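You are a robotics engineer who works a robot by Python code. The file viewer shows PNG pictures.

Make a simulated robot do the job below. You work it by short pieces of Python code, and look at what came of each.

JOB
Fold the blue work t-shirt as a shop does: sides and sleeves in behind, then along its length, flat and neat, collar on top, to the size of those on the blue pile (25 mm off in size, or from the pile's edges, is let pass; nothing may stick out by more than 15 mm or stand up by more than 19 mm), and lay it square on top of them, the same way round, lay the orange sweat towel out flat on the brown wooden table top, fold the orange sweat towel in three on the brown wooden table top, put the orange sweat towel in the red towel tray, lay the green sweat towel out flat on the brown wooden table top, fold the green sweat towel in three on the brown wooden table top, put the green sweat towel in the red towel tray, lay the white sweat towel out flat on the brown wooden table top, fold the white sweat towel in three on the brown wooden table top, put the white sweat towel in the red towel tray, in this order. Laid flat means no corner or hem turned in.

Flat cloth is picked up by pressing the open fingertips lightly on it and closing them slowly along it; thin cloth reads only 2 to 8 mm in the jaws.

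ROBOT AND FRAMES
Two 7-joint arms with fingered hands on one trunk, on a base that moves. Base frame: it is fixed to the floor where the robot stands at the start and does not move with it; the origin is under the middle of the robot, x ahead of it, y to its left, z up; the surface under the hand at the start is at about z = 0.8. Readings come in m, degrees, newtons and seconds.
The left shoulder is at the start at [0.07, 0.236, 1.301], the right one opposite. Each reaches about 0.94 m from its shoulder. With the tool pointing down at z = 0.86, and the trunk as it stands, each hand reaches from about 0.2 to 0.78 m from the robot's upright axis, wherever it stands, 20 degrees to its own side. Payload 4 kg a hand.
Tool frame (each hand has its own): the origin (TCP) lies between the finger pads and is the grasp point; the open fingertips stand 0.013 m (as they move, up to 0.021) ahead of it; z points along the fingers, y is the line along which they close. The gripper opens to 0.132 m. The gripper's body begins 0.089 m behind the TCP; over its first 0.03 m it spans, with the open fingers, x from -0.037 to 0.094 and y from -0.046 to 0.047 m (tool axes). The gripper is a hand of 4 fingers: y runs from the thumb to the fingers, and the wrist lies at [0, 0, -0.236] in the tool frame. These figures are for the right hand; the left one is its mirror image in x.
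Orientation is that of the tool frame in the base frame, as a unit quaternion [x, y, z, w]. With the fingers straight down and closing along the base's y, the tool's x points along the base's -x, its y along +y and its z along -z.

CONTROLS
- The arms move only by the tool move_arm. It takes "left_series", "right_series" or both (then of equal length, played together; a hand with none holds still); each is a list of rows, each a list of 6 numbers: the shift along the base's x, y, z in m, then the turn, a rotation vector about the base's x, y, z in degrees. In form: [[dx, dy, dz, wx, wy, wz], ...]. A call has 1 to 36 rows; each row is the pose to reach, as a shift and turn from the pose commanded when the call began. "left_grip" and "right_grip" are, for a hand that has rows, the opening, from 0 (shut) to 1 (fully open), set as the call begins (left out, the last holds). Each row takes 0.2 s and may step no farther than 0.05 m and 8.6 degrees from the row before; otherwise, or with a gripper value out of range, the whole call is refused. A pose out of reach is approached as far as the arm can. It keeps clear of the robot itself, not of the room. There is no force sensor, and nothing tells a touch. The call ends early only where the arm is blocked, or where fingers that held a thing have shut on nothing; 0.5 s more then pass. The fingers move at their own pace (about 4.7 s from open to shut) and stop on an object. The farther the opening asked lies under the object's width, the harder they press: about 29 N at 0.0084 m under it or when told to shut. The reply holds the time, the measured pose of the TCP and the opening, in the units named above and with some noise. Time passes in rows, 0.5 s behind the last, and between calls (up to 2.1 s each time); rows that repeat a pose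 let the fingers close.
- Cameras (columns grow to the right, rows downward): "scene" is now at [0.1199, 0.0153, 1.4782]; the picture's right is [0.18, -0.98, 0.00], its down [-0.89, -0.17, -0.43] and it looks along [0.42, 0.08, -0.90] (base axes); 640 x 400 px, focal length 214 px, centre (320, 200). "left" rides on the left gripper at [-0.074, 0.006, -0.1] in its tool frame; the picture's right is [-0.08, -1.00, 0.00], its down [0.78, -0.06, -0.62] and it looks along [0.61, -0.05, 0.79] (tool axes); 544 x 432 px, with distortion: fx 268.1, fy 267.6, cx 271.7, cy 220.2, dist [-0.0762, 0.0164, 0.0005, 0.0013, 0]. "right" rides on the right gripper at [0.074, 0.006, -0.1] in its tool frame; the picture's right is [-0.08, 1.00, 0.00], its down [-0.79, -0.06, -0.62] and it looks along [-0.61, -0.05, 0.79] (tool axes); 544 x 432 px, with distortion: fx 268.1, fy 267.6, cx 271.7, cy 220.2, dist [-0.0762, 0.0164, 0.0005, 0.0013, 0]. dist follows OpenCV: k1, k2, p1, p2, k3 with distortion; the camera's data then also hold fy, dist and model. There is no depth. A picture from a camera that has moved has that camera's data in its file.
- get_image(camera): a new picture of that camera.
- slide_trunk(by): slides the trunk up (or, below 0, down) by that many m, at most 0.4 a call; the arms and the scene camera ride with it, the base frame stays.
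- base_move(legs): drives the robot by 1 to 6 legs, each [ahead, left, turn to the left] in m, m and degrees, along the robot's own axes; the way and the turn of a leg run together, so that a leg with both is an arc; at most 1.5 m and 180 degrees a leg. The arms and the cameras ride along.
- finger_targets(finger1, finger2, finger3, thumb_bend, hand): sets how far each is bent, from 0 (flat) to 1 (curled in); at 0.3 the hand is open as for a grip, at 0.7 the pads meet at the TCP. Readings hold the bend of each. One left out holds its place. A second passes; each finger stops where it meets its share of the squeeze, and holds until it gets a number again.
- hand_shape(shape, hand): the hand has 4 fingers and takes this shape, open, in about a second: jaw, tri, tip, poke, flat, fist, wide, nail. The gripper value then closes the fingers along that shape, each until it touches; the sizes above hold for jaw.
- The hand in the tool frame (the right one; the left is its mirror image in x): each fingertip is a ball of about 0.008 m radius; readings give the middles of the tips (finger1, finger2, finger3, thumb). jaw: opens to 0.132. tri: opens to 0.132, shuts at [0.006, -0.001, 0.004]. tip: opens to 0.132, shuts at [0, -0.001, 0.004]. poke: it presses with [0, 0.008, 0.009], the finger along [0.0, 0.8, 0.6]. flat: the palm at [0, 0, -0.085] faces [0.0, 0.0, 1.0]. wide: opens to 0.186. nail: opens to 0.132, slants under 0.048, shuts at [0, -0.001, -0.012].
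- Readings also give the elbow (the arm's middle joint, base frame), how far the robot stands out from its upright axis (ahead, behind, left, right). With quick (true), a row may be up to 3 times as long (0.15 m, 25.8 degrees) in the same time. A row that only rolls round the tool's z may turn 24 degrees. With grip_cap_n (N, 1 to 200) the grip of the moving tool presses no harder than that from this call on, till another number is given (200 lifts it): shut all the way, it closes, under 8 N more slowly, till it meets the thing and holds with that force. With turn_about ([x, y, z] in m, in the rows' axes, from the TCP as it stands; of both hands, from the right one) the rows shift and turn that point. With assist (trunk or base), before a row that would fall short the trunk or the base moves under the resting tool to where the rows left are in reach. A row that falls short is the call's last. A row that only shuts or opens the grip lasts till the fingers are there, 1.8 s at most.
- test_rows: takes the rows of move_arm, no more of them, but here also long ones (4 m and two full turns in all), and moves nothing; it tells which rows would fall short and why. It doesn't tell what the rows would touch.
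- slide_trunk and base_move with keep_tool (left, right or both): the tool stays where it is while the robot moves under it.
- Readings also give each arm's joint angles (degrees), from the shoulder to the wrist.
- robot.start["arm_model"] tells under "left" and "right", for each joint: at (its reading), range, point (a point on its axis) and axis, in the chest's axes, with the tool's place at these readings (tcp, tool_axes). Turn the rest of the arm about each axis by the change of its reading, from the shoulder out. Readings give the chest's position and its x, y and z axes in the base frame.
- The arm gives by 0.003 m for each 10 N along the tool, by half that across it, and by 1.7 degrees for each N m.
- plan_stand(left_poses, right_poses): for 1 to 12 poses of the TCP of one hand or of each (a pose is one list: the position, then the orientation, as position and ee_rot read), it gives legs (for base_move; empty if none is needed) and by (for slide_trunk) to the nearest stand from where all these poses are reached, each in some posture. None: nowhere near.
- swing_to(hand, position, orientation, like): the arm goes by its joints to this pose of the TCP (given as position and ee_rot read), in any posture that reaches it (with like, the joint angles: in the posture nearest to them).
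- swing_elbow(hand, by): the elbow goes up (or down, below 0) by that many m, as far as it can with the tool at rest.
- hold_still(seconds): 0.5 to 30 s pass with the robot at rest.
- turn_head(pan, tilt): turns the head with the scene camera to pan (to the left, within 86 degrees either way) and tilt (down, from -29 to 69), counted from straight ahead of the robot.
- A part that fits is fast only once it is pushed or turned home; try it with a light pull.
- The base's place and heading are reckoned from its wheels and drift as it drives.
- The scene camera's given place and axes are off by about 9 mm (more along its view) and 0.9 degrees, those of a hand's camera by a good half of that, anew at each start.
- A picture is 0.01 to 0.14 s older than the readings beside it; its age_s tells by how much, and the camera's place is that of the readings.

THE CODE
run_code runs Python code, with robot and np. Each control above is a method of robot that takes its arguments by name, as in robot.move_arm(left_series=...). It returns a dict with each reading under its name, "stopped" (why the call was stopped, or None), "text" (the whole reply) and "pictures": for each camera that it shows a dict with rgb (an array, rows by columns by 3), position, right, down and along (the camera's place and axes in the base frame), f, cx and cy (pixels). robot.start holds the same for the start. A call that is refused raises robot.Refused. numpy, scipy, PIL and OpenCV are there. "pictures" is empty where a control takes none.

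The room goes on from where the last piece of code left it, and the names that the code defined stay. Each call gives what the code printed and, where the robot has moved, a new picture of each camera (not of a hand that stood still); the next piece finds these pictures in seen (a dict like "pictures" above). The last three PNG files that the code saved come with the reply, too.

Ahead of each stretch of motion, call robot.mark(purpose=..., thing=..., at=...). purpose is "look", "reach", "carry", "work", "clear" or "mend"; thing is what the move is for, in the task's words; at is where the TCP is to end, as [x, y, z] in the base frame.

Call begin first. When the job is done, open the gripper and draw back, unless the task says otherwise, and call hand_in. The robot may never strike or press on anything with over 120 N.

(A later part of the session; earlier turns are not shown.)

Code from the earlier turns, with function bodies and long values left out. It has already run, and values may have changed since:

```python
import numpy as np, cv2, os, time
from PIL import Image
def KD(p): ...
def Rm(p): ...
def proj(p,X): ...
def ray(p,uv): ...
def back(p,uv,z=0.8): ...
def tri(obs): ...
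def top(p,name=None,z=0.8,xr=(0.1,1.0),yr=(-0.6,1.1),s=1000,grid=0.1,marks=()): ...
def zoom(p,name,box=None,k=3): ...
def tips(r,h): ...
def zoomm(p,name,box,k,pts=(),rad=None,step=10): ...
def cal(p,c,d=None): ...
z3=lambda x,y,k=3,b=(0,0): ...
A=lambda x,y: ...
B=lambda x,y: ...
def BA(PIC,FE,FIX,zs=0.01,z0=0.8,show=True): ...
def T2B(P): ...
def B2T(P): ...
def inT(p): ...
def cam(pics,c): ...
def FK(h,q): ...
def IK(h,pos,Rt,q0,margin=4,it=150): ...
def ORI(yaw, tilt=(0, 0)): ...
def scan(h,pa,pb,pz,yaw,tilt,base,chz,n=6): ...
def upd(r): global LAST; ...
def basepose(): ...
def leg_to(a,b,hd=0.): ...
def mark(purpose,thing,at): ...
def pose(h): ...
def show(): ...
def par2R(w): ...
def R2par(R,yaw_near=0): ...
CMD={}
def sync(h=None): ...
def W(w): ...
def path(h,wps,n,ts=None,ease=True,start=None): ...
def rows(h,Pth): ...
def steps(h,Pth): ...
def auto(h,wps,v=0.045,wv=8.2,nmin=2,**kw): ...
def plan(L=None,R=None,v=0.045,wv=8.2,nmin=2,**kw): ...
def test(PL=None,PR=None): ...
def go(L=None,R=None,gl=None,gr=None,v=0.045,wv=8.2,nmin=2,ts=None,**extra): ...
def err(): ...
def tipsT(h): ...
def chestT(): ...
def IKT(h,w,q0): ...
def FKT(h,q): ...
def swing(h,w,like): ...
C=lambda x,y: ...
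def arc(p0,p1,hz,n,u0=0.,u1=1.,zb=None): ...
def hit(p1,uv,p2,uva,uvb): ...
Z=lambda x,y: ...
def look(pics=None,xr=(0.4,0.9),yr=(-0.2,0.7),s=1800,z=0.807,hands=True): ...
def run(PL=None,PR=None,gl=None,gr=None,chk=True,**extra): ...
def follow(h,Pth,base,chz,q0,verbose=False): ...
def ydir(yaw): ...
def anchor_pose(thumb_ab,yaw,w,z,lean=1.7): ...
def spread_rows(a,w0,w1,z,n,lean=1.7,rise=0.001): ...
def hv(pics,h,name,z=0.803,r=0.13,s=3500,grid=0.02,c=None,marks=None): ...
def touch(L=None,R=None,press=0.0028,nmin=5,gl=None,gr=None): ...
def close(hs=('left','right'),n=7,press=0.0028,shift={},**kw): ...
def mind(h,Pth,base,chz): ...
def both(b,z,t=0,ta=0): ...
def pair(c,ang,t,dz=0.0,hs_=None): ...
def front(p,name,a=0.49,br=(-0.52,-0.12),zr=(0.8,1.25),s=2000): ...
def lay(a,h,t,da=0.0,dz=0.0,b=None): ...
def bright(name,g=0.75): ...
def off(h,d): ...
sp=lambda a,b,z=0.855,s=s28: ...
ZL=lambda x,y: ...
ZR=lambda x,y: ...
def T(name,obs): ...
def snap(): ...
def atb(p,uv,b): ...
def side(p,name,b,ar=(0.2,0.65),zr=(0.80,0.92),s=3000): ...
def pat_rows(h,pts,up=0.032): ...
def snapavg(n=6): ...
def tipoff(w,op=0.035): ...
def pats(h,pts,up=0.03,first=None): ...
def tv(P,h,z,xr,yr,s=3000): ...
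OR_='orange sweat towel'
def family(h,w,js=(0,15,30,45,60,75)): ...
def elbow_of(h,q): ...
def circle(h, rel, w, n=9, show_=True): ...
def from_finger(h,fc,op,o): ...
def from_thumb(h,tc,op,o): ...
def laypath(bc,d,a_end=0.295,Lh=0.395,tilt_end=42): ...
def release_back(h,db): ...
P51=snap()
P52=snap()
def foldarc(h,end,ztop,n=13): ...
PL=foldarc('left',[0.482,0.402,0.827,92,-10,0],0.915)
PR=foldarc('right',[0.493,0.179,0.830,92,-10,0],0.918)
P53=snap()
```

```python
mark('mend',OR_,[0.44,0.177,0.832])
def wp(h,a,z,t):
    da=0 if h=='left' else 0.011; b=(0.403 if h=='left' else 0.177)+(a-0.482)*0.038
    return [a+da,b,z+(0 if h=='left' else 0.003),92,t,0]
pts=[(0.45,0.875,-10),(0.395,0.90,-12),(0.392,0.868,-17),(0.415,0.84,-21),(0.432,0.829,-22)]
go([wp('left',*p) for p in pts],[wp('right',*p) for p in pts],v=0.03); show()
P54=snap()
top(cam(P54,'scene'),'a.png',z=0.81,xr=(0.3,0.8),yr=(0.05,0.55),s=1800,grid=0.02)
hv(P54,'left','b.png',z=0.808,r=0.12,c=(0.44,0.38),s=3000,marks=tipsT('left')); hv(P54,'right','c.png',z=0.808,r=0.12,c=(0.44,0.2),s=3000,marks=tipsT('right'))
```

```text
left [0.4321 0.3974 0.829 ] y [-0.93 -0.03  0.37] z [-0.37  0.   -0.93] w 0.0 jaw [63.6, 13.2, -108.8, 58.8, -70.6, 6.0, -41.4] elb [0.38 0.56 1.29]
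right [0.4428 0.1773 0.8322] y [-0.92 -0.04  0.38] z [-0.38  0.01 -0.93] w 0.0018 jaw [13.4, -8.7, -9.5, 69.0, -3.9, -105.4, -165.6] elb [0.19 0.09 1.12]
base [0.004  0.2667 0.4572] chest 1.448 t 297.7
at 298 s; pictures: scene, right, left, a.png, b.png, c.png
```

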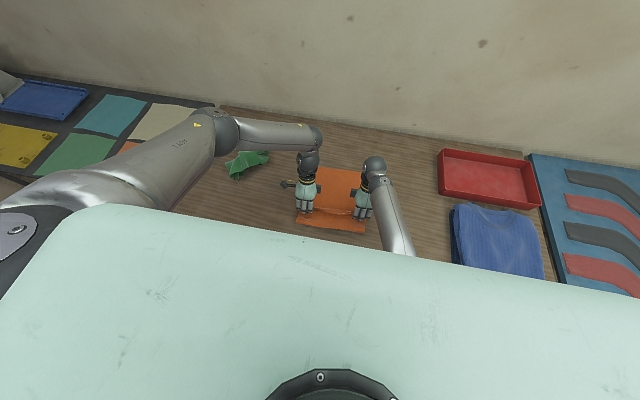

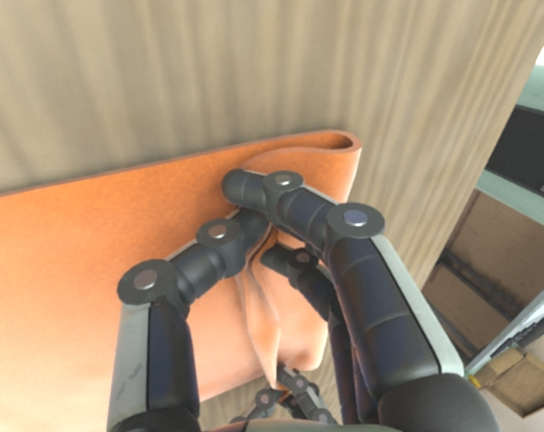

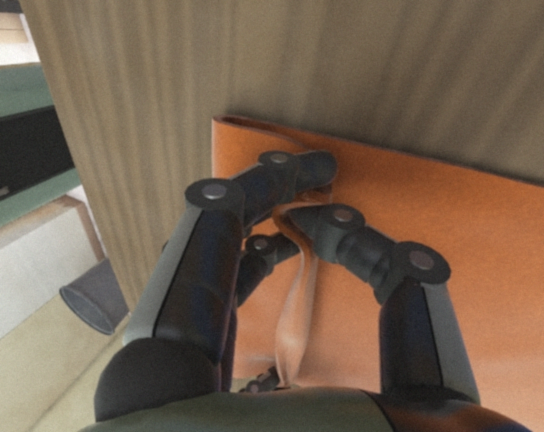

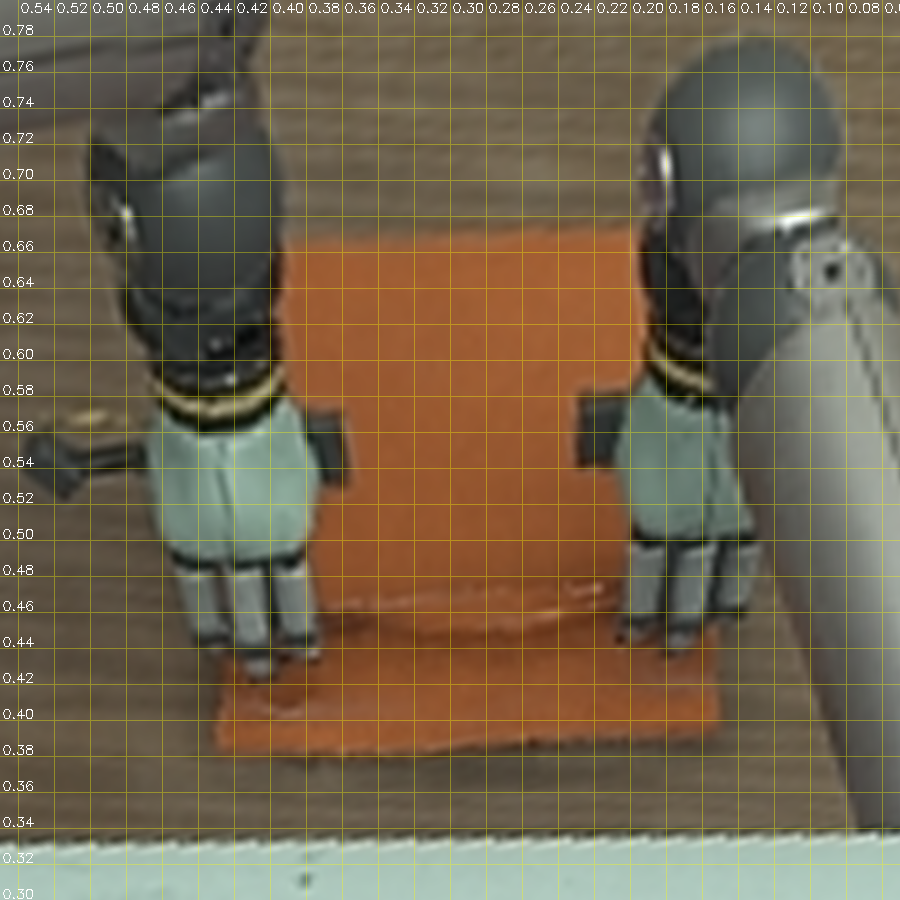

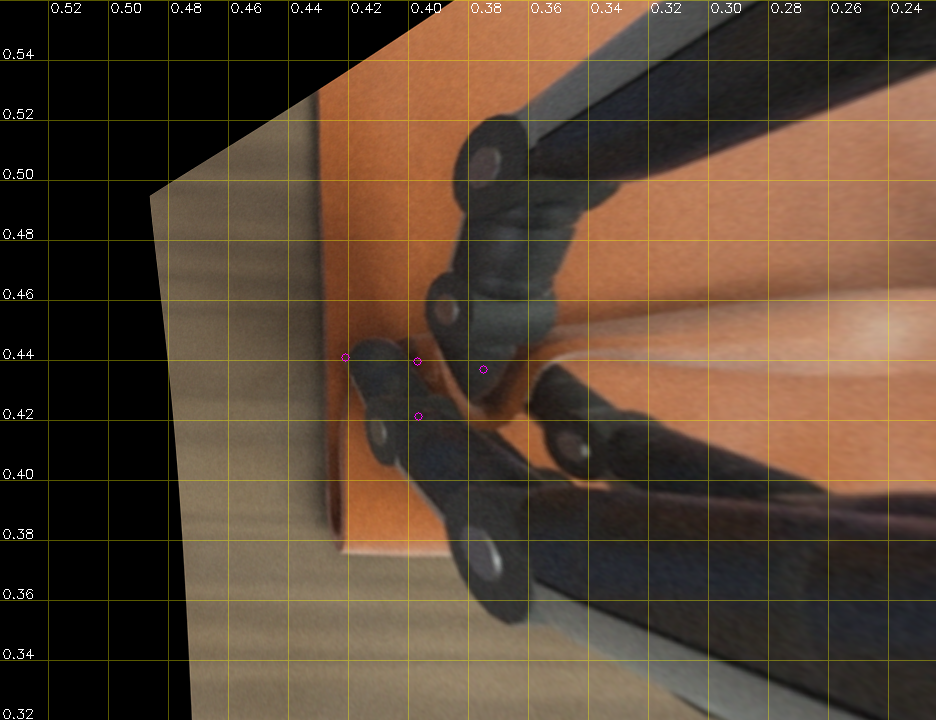

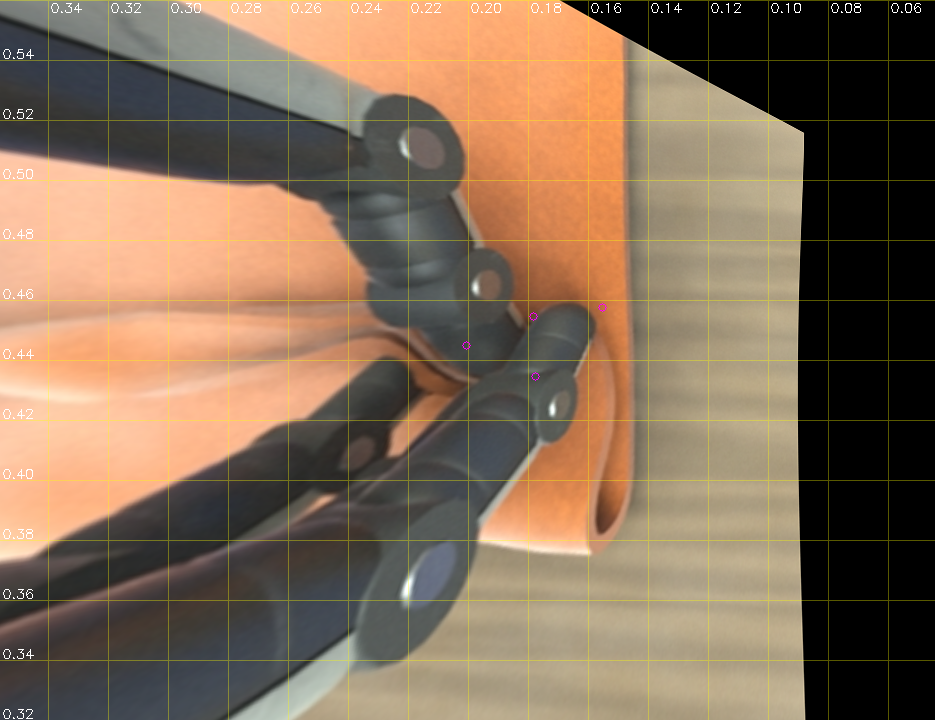

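```python
mark('clear',OR_,[0.56,0.18,0.89])
def brush_fwd(h):
    c=CMD[h].copy(); u=np.array([1,0.038,0,0,0,0]); 
    P=[c+0.002*u+W([0,0,0.001,0,4]),c+0.007*u+W([0,0,0.001,0,8]),c+0.016*u+W([0,0,0,0,12]),c+0.032*u+W([0,0,-0.001,0,15]),c+0.052*u+W([0,0,-0.001,0,17]),c+0.072*u+W([0,0,-0.001,0,18]),c+0.090*u+W([0,0,0.002,0,18]),c+0.104*u+W([0,0,0.02,0,18]),c+0.11*u+W([0,0,0.045,0,18]),c+0.11*u+W([0,0,0.058,0,18])]
    return np.array(P)
PL,PR=brush_fwd('left'),brush_fwd('right')
run(PL,PR,gl=0.042,gr=0.042)
P55=snap()
mark('reach',OR_,[0.655,0.18,0.82])
upd(robot.base_move(legs=[leg_to(0.112,0.28,0.5)])); sync(); show()
P56=snap()
top(cam(P55,'scene'),'a.png',z=0.81,xr=(0.3,0.8),yr=(0.05,0.55),s=1800,grid=0.02)
hv(P56,'left','b.png',z=0.806,r=0.09,s=4000,marks=tipsT('left')); hv(P56,'right','c.png',z=0.806,r=0.09,s=4000,marks=tipsT('right'))
```

```text
left [0.6496 0.4178 0.8868] y [-1.   -0.03  0.07] z [-0.07 -0.   -1.  ] w 0.043 jaw [71.2, 18.6, -105.3, 67.5, -66.1, -5.8, -38.8] elb [0.5  0.6  1.33]
right [0.6603 0.1922 0.8896] y [-1.   -0.03  0.07] z [-0.07  0.01 -1.  ] w 0.043 jaw [19.8, -7.1, -8.7, 73.1, -19.6, -97.9, -151.3] elb [0.33 0.1  1.14]
base [0.1138 0.2808 0.5572] chest 1.448 t 302.7
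at 303 s; pictures: scene, right, left, a.png, b.png, c.png
```

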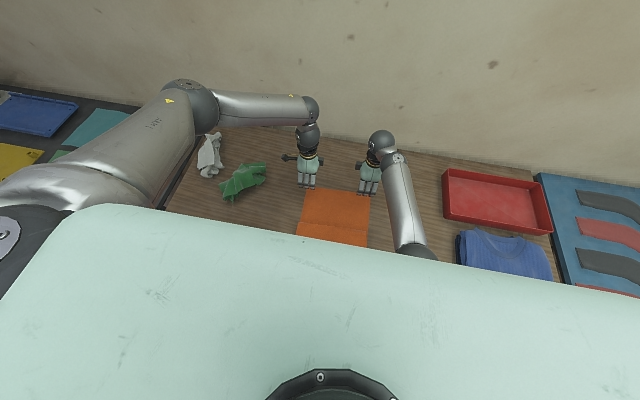

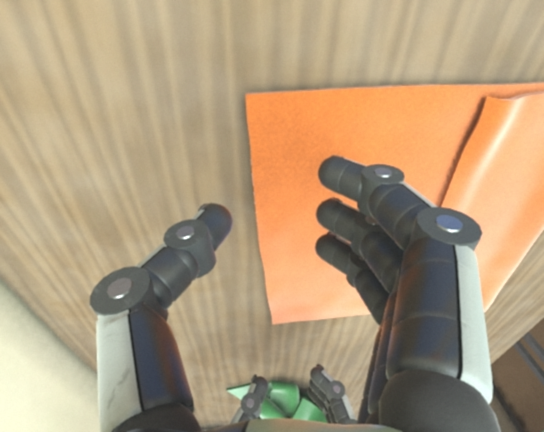

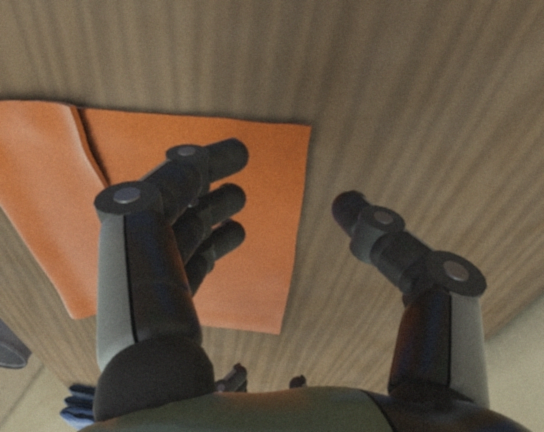

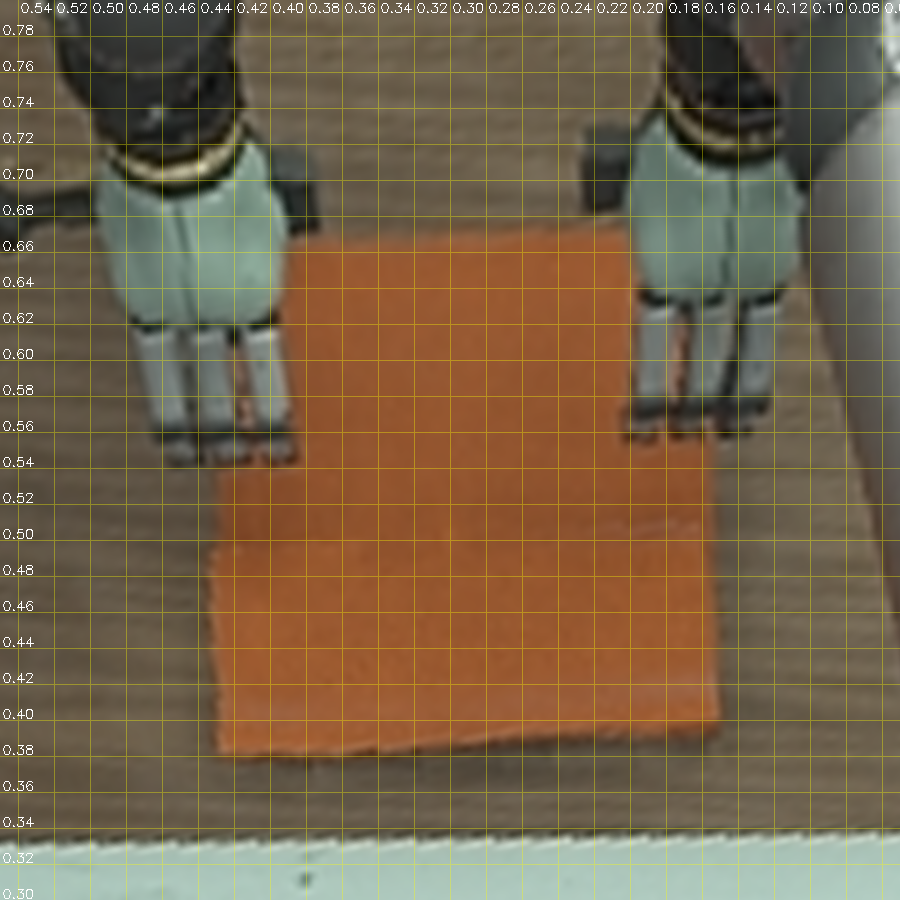

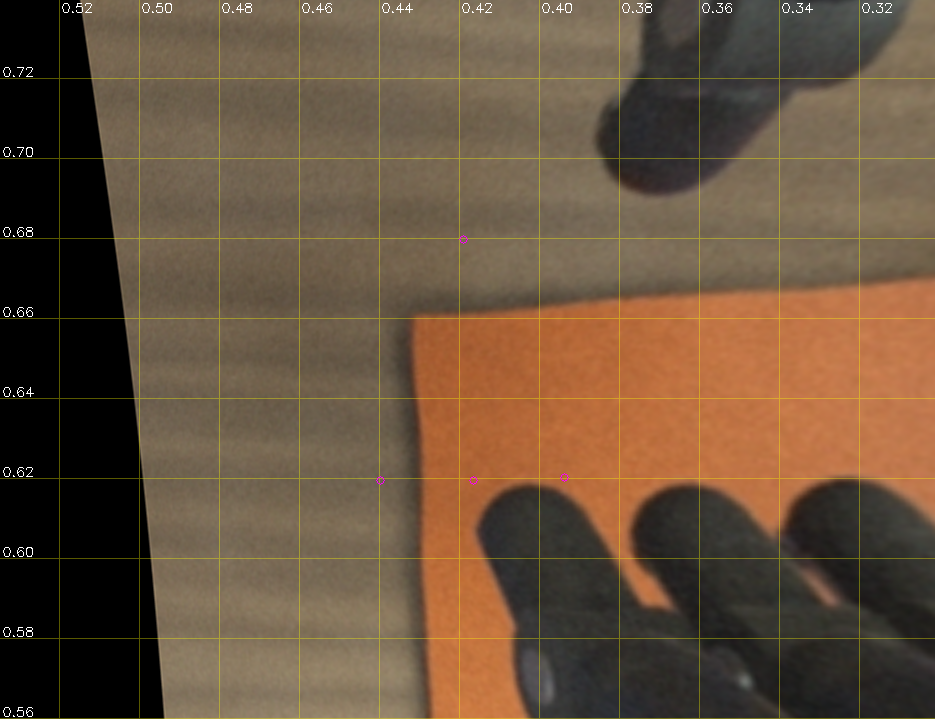

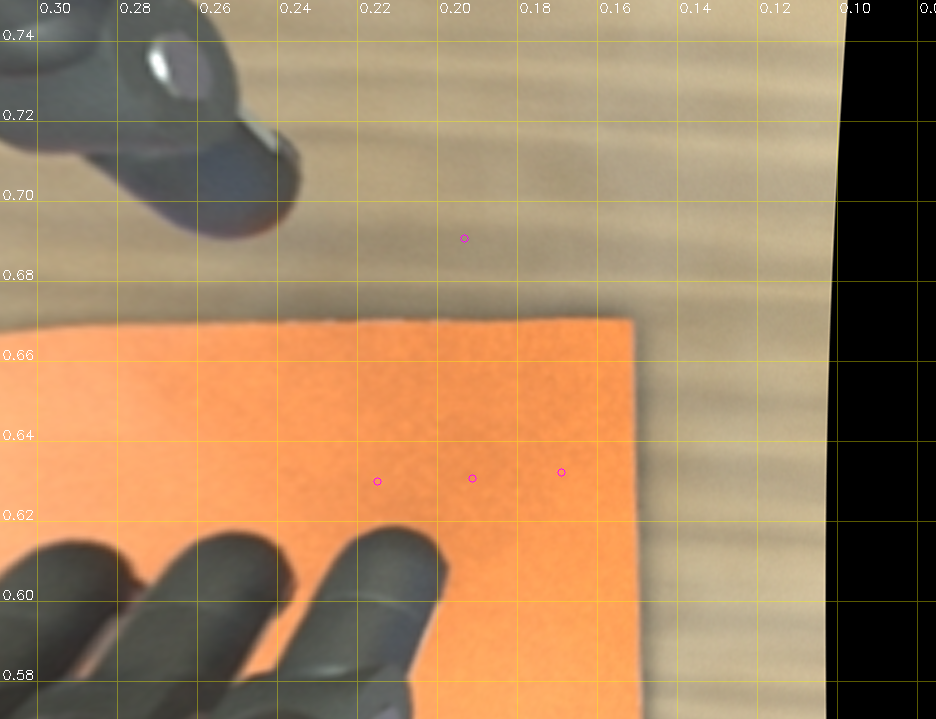

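```python
zoom(P56['left'],'a.png',(0,80,180,330),4); zoom(P56['right'],'b.png',(400,60,544,330),4)
Image.fromarray(np.hstack([P55['left']['rgb'],P55['right']['rgb']])).resize((1632,648)).save('c.png')
```

```text
at 303 s; pictures: a.png, b.png, c.png
```

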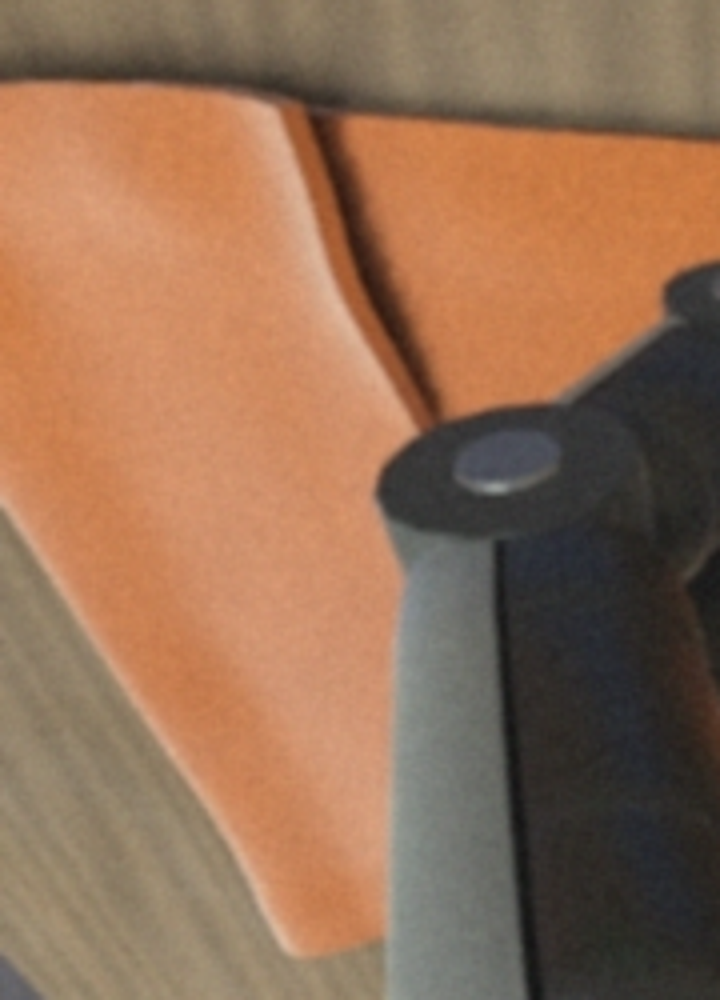

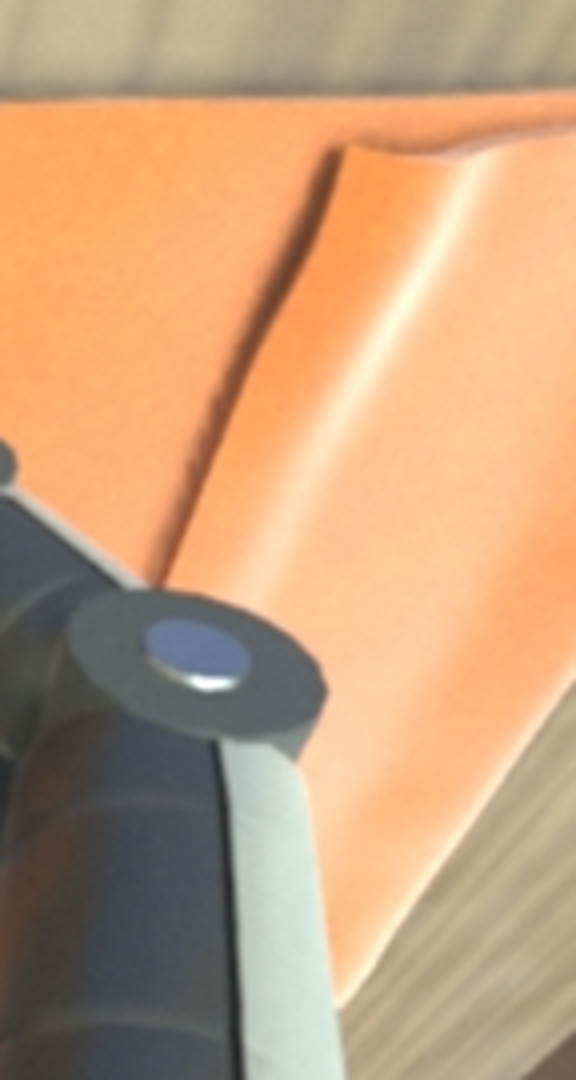

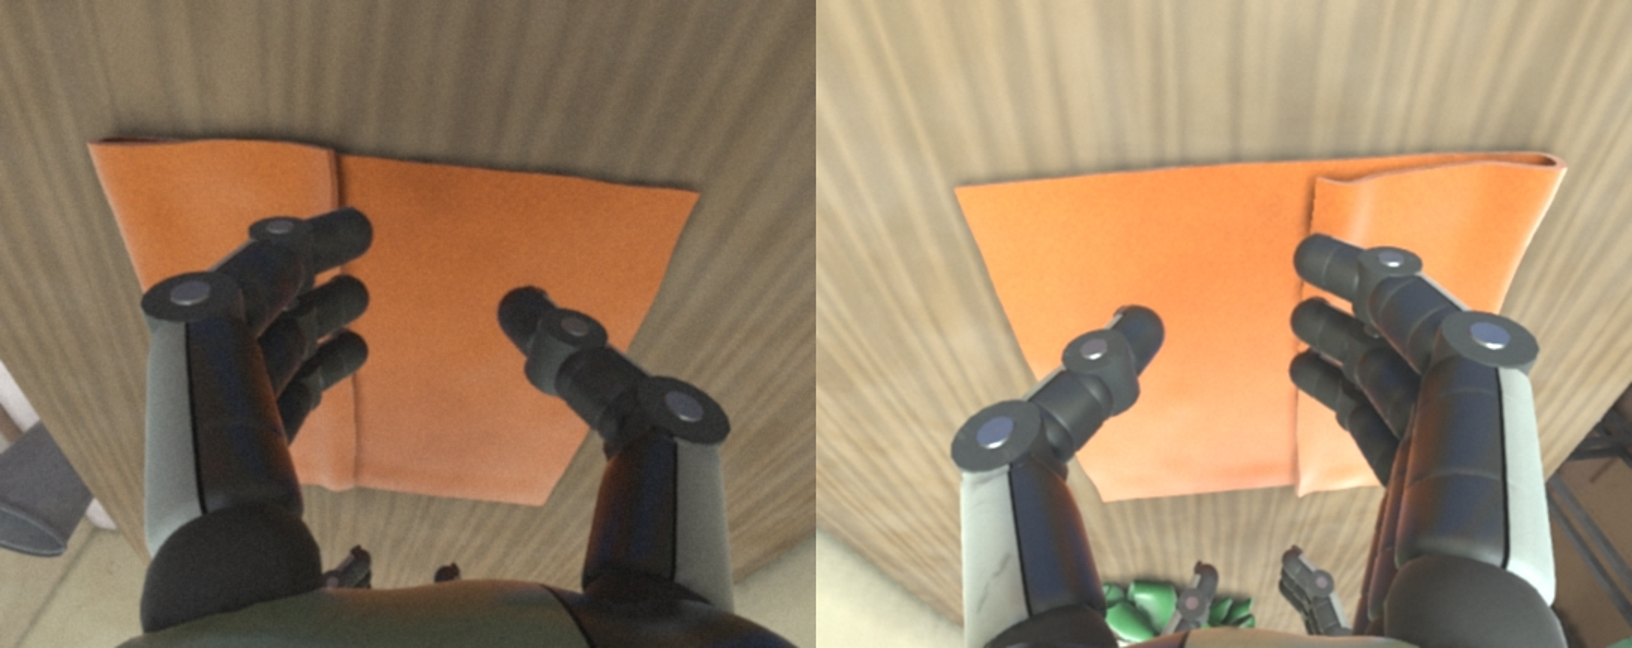

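```python
hv(P55,'left','a.png',z=0.812,r=0.16,c=(0.52,0.37),s=2500); hv(P55,'right','b.png',z=0.812,r=0.16,c=(0.52,0.21),s=2500)
wl=W([0.6445,0.405,0.8095,92.5,-4,0]); wr=W([0.6525,0.179,0.8115,91,-4,0])
mark('reach',OR_,wr[:3])
go([wl+W([0,0,0.025]),wl],[wr+W([0,0,0.025]),wr],nmin=5,ts=[0.6,1]); err()
P57=snap()
close(n=9,press=0.0028)
P58=snap()
Image.fromarray(np.vstack([np.hstack([P['left']['rgb'][80:330,130:420],P['right']['rgb'][80:330,130:420]]) for P in(P57,P58)])).resize((1276,1100),Image.BICUBIC).save('c.png')
```

```text
left meas-cmd mm [-0.2 -0.3  2.1] deg [ 0.  -0.3  0. ] w 0.043 bend [0.57, 0.57, 0.57, 0.57]
right meas-cmd mm [-0.1 -0.5  2.6] deg [ 0.  -0.4  0.1] w 0.043 bend [0.57, 0.57, 0.57, 0.57]
left meas-cmd mm [-0.2 -3.   2.9] deg [-0.3 -0.1 -0.3] w 0.0 bend [0.77, 0.69, 0.73, 0.7]
right meas-cmd mm [-0.4 -0.1  3.1] deg [-0.  -0.2  0.2] w 0.0 bend [0.77, 0.68, 0.73, 0.71]
at 309 s; pictures: scene, right, left, a.png, b.png, c.png
```

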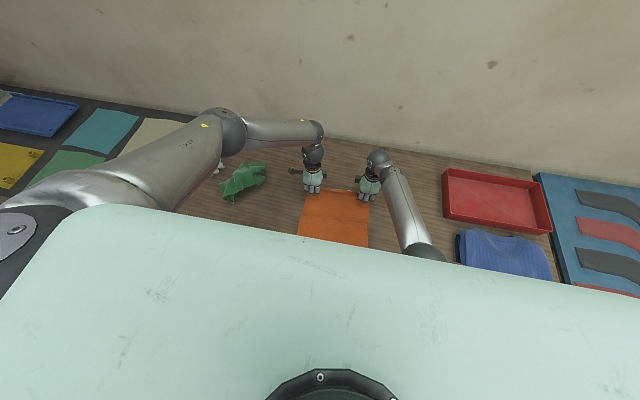

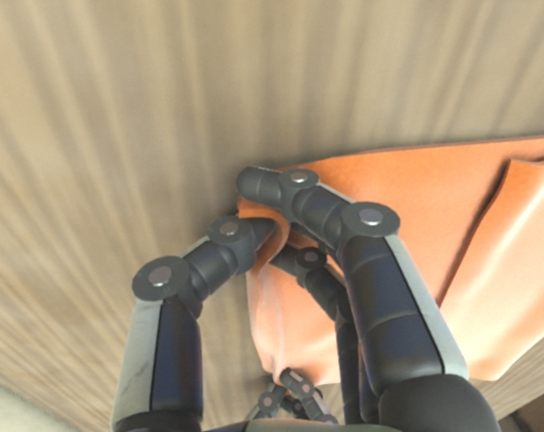

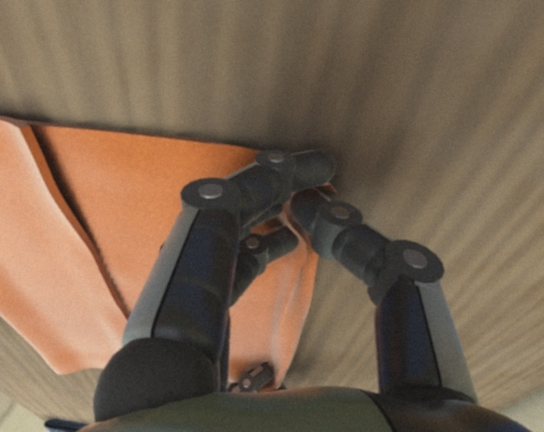

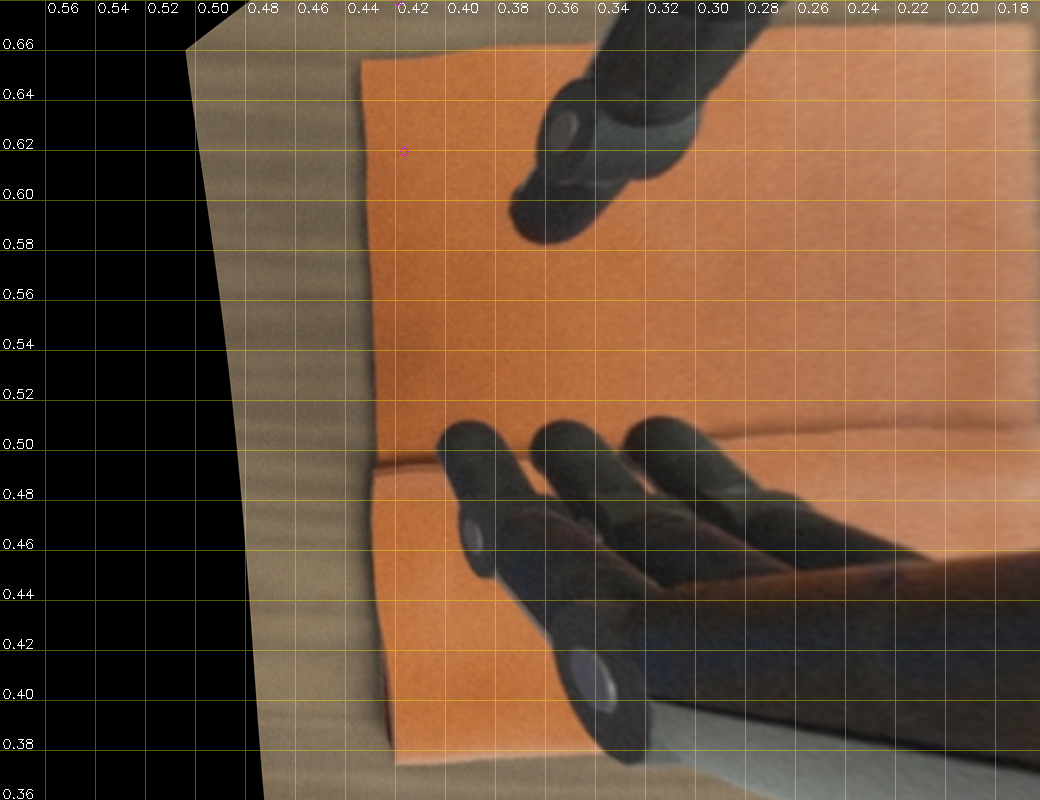

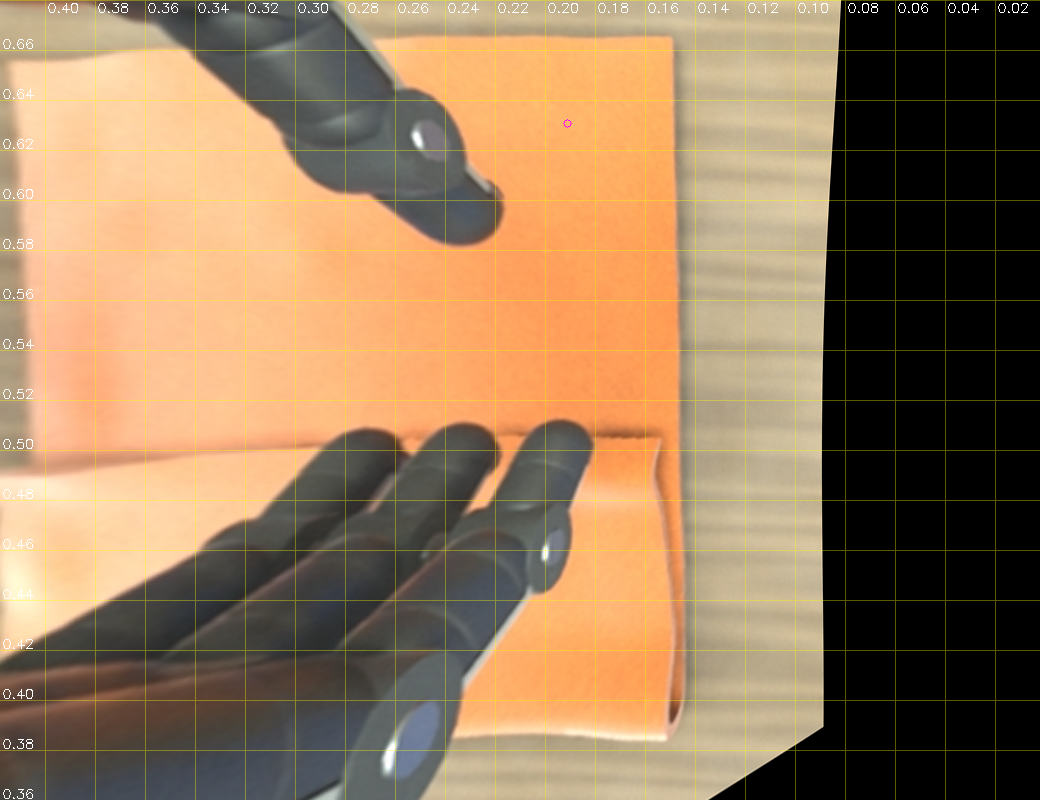

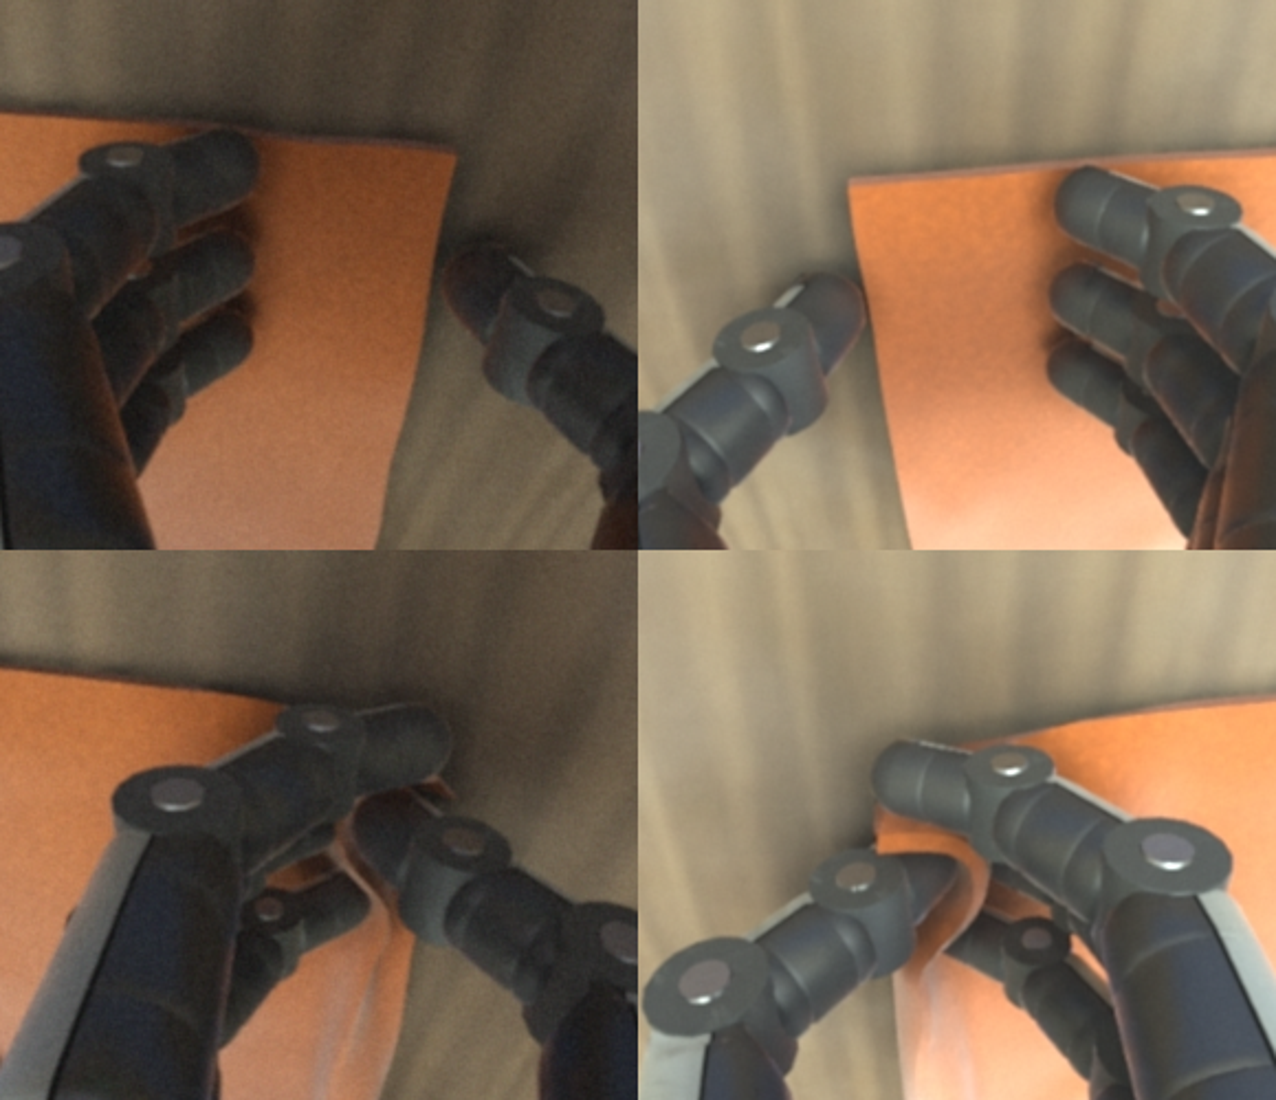

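```python
mark('work',OR_,[0.45,0.172,0.84])
go([off('left',[-0.008,0,0.025,0,3]),off('left',[-0.05,-0.002,0.075,0,12])],[off('right',[-0.008,0,0.025,0,3]),off('right',[-0.05,-0.002,0.075,0,12])],nmin=4,v=0.03); err()
P59=snap()
hv(P59,'left','a.png',z=0.812,r=0.16,c=(0.52,0.37),s=2500); hv(P59,'right','b.png',z=0.812,r=0.16,c=(0.52,0.21),s=2500)
```

```text
left meas-cmd mm [-1.2 -2.5  1. ] deg [-0.4 -0.1  0.1] w 0.0 bend [0.78, 0.69, 0.74, 0.7]
right meas-cmd mm [-1.7  1.9  0.3] deg [0.1 0.2 0.3] w 0.0 bend [0.77, 0.68, 0.73, 0.71]
at 310 s; pictures: scene, right, left, a.png, b.png
```

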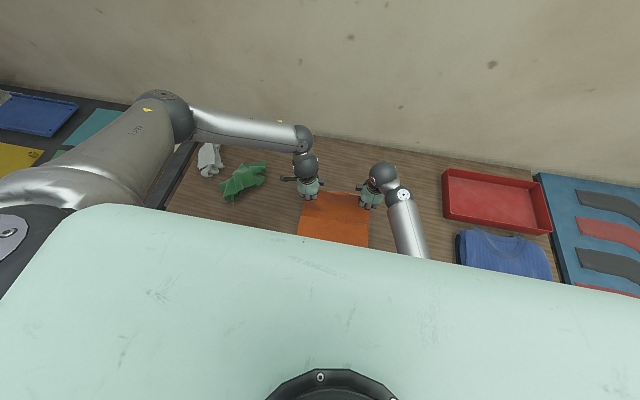

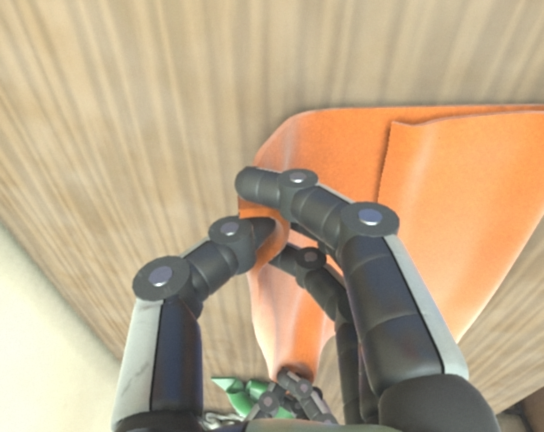

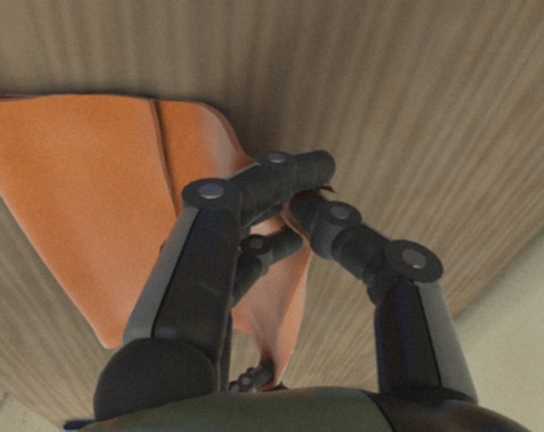

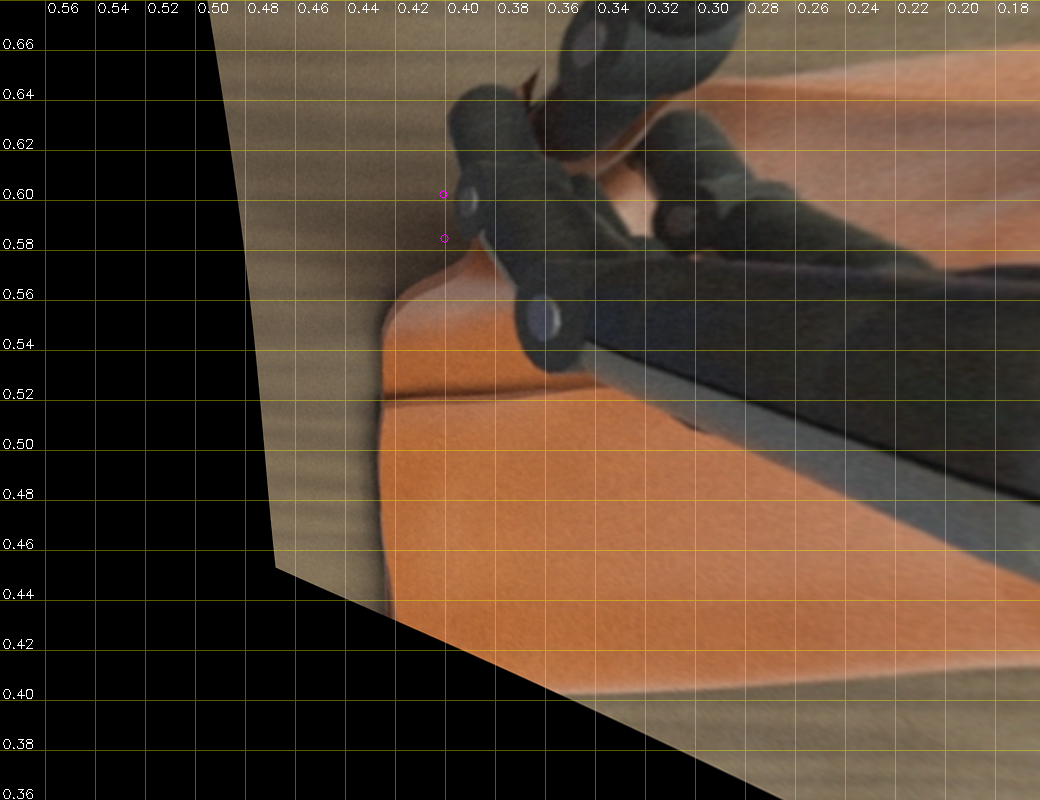

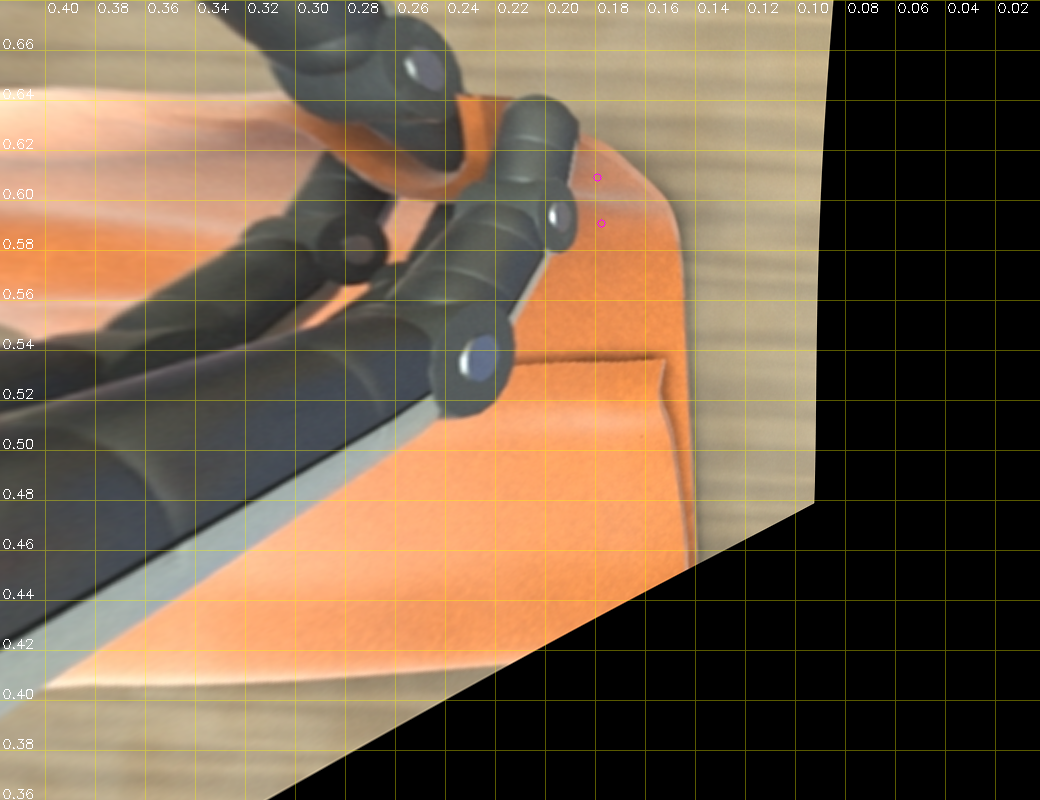

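```python
L=[[0.545,0.399,0.925,92,18,0],[0.475,0.396,0.905,92,32,0],[0.437,0.394,0.868,92,40,0],[0.422,0.393,0.847,92,42,0]]
R=[[0.560,0.175,0.928,92,18,0],[0.495,0.173,0.908,92,32,0],[0.459,0.171,0.871,92,40,0],[0.444,0.170,0.85,92,42,0]]
go(L,R,v=0.028); show()
P60=snap()
top(cam(P60,'scene'),'a.png',z=0.812,xr=(0.4,0.7),yr=(0.05,0.55),s=1800,grid=0.02)
hv(P60,'left','b.png',z=0.812,r=0.12,c=(0.47,0.38),s=3000); hv(P60,'right','c.png',z=0.812,r=0.12,c=(0.47,0.2),s=3000)
```

```text
left [0.4209 0.3902 0.8481] y [-0.74 -0.04 -0.67] z [ 0.67 -0.   -0.74] w 0.0 jaw [56.6, 12.4, -139.9, 109.4, -44.3, -90.4, 4.5] elb [0.45 0.57 1.24]
right [0.4427 0.171  0.8509] y [-0.74 -0.04 -0.67] z [ 0.67  0.   -0.75] w 0.0 jaw [24.5, 30.4, -118.0, 104.6, 82.3, -60.3, -145.1] elb [ 0.3  -0.1   1.16]
base [0.1136 0.2808 0.5572] chest 1.4473 t 313.8
at 314 s; pictures: scene, right, left, a.png, b.png, c.png
```

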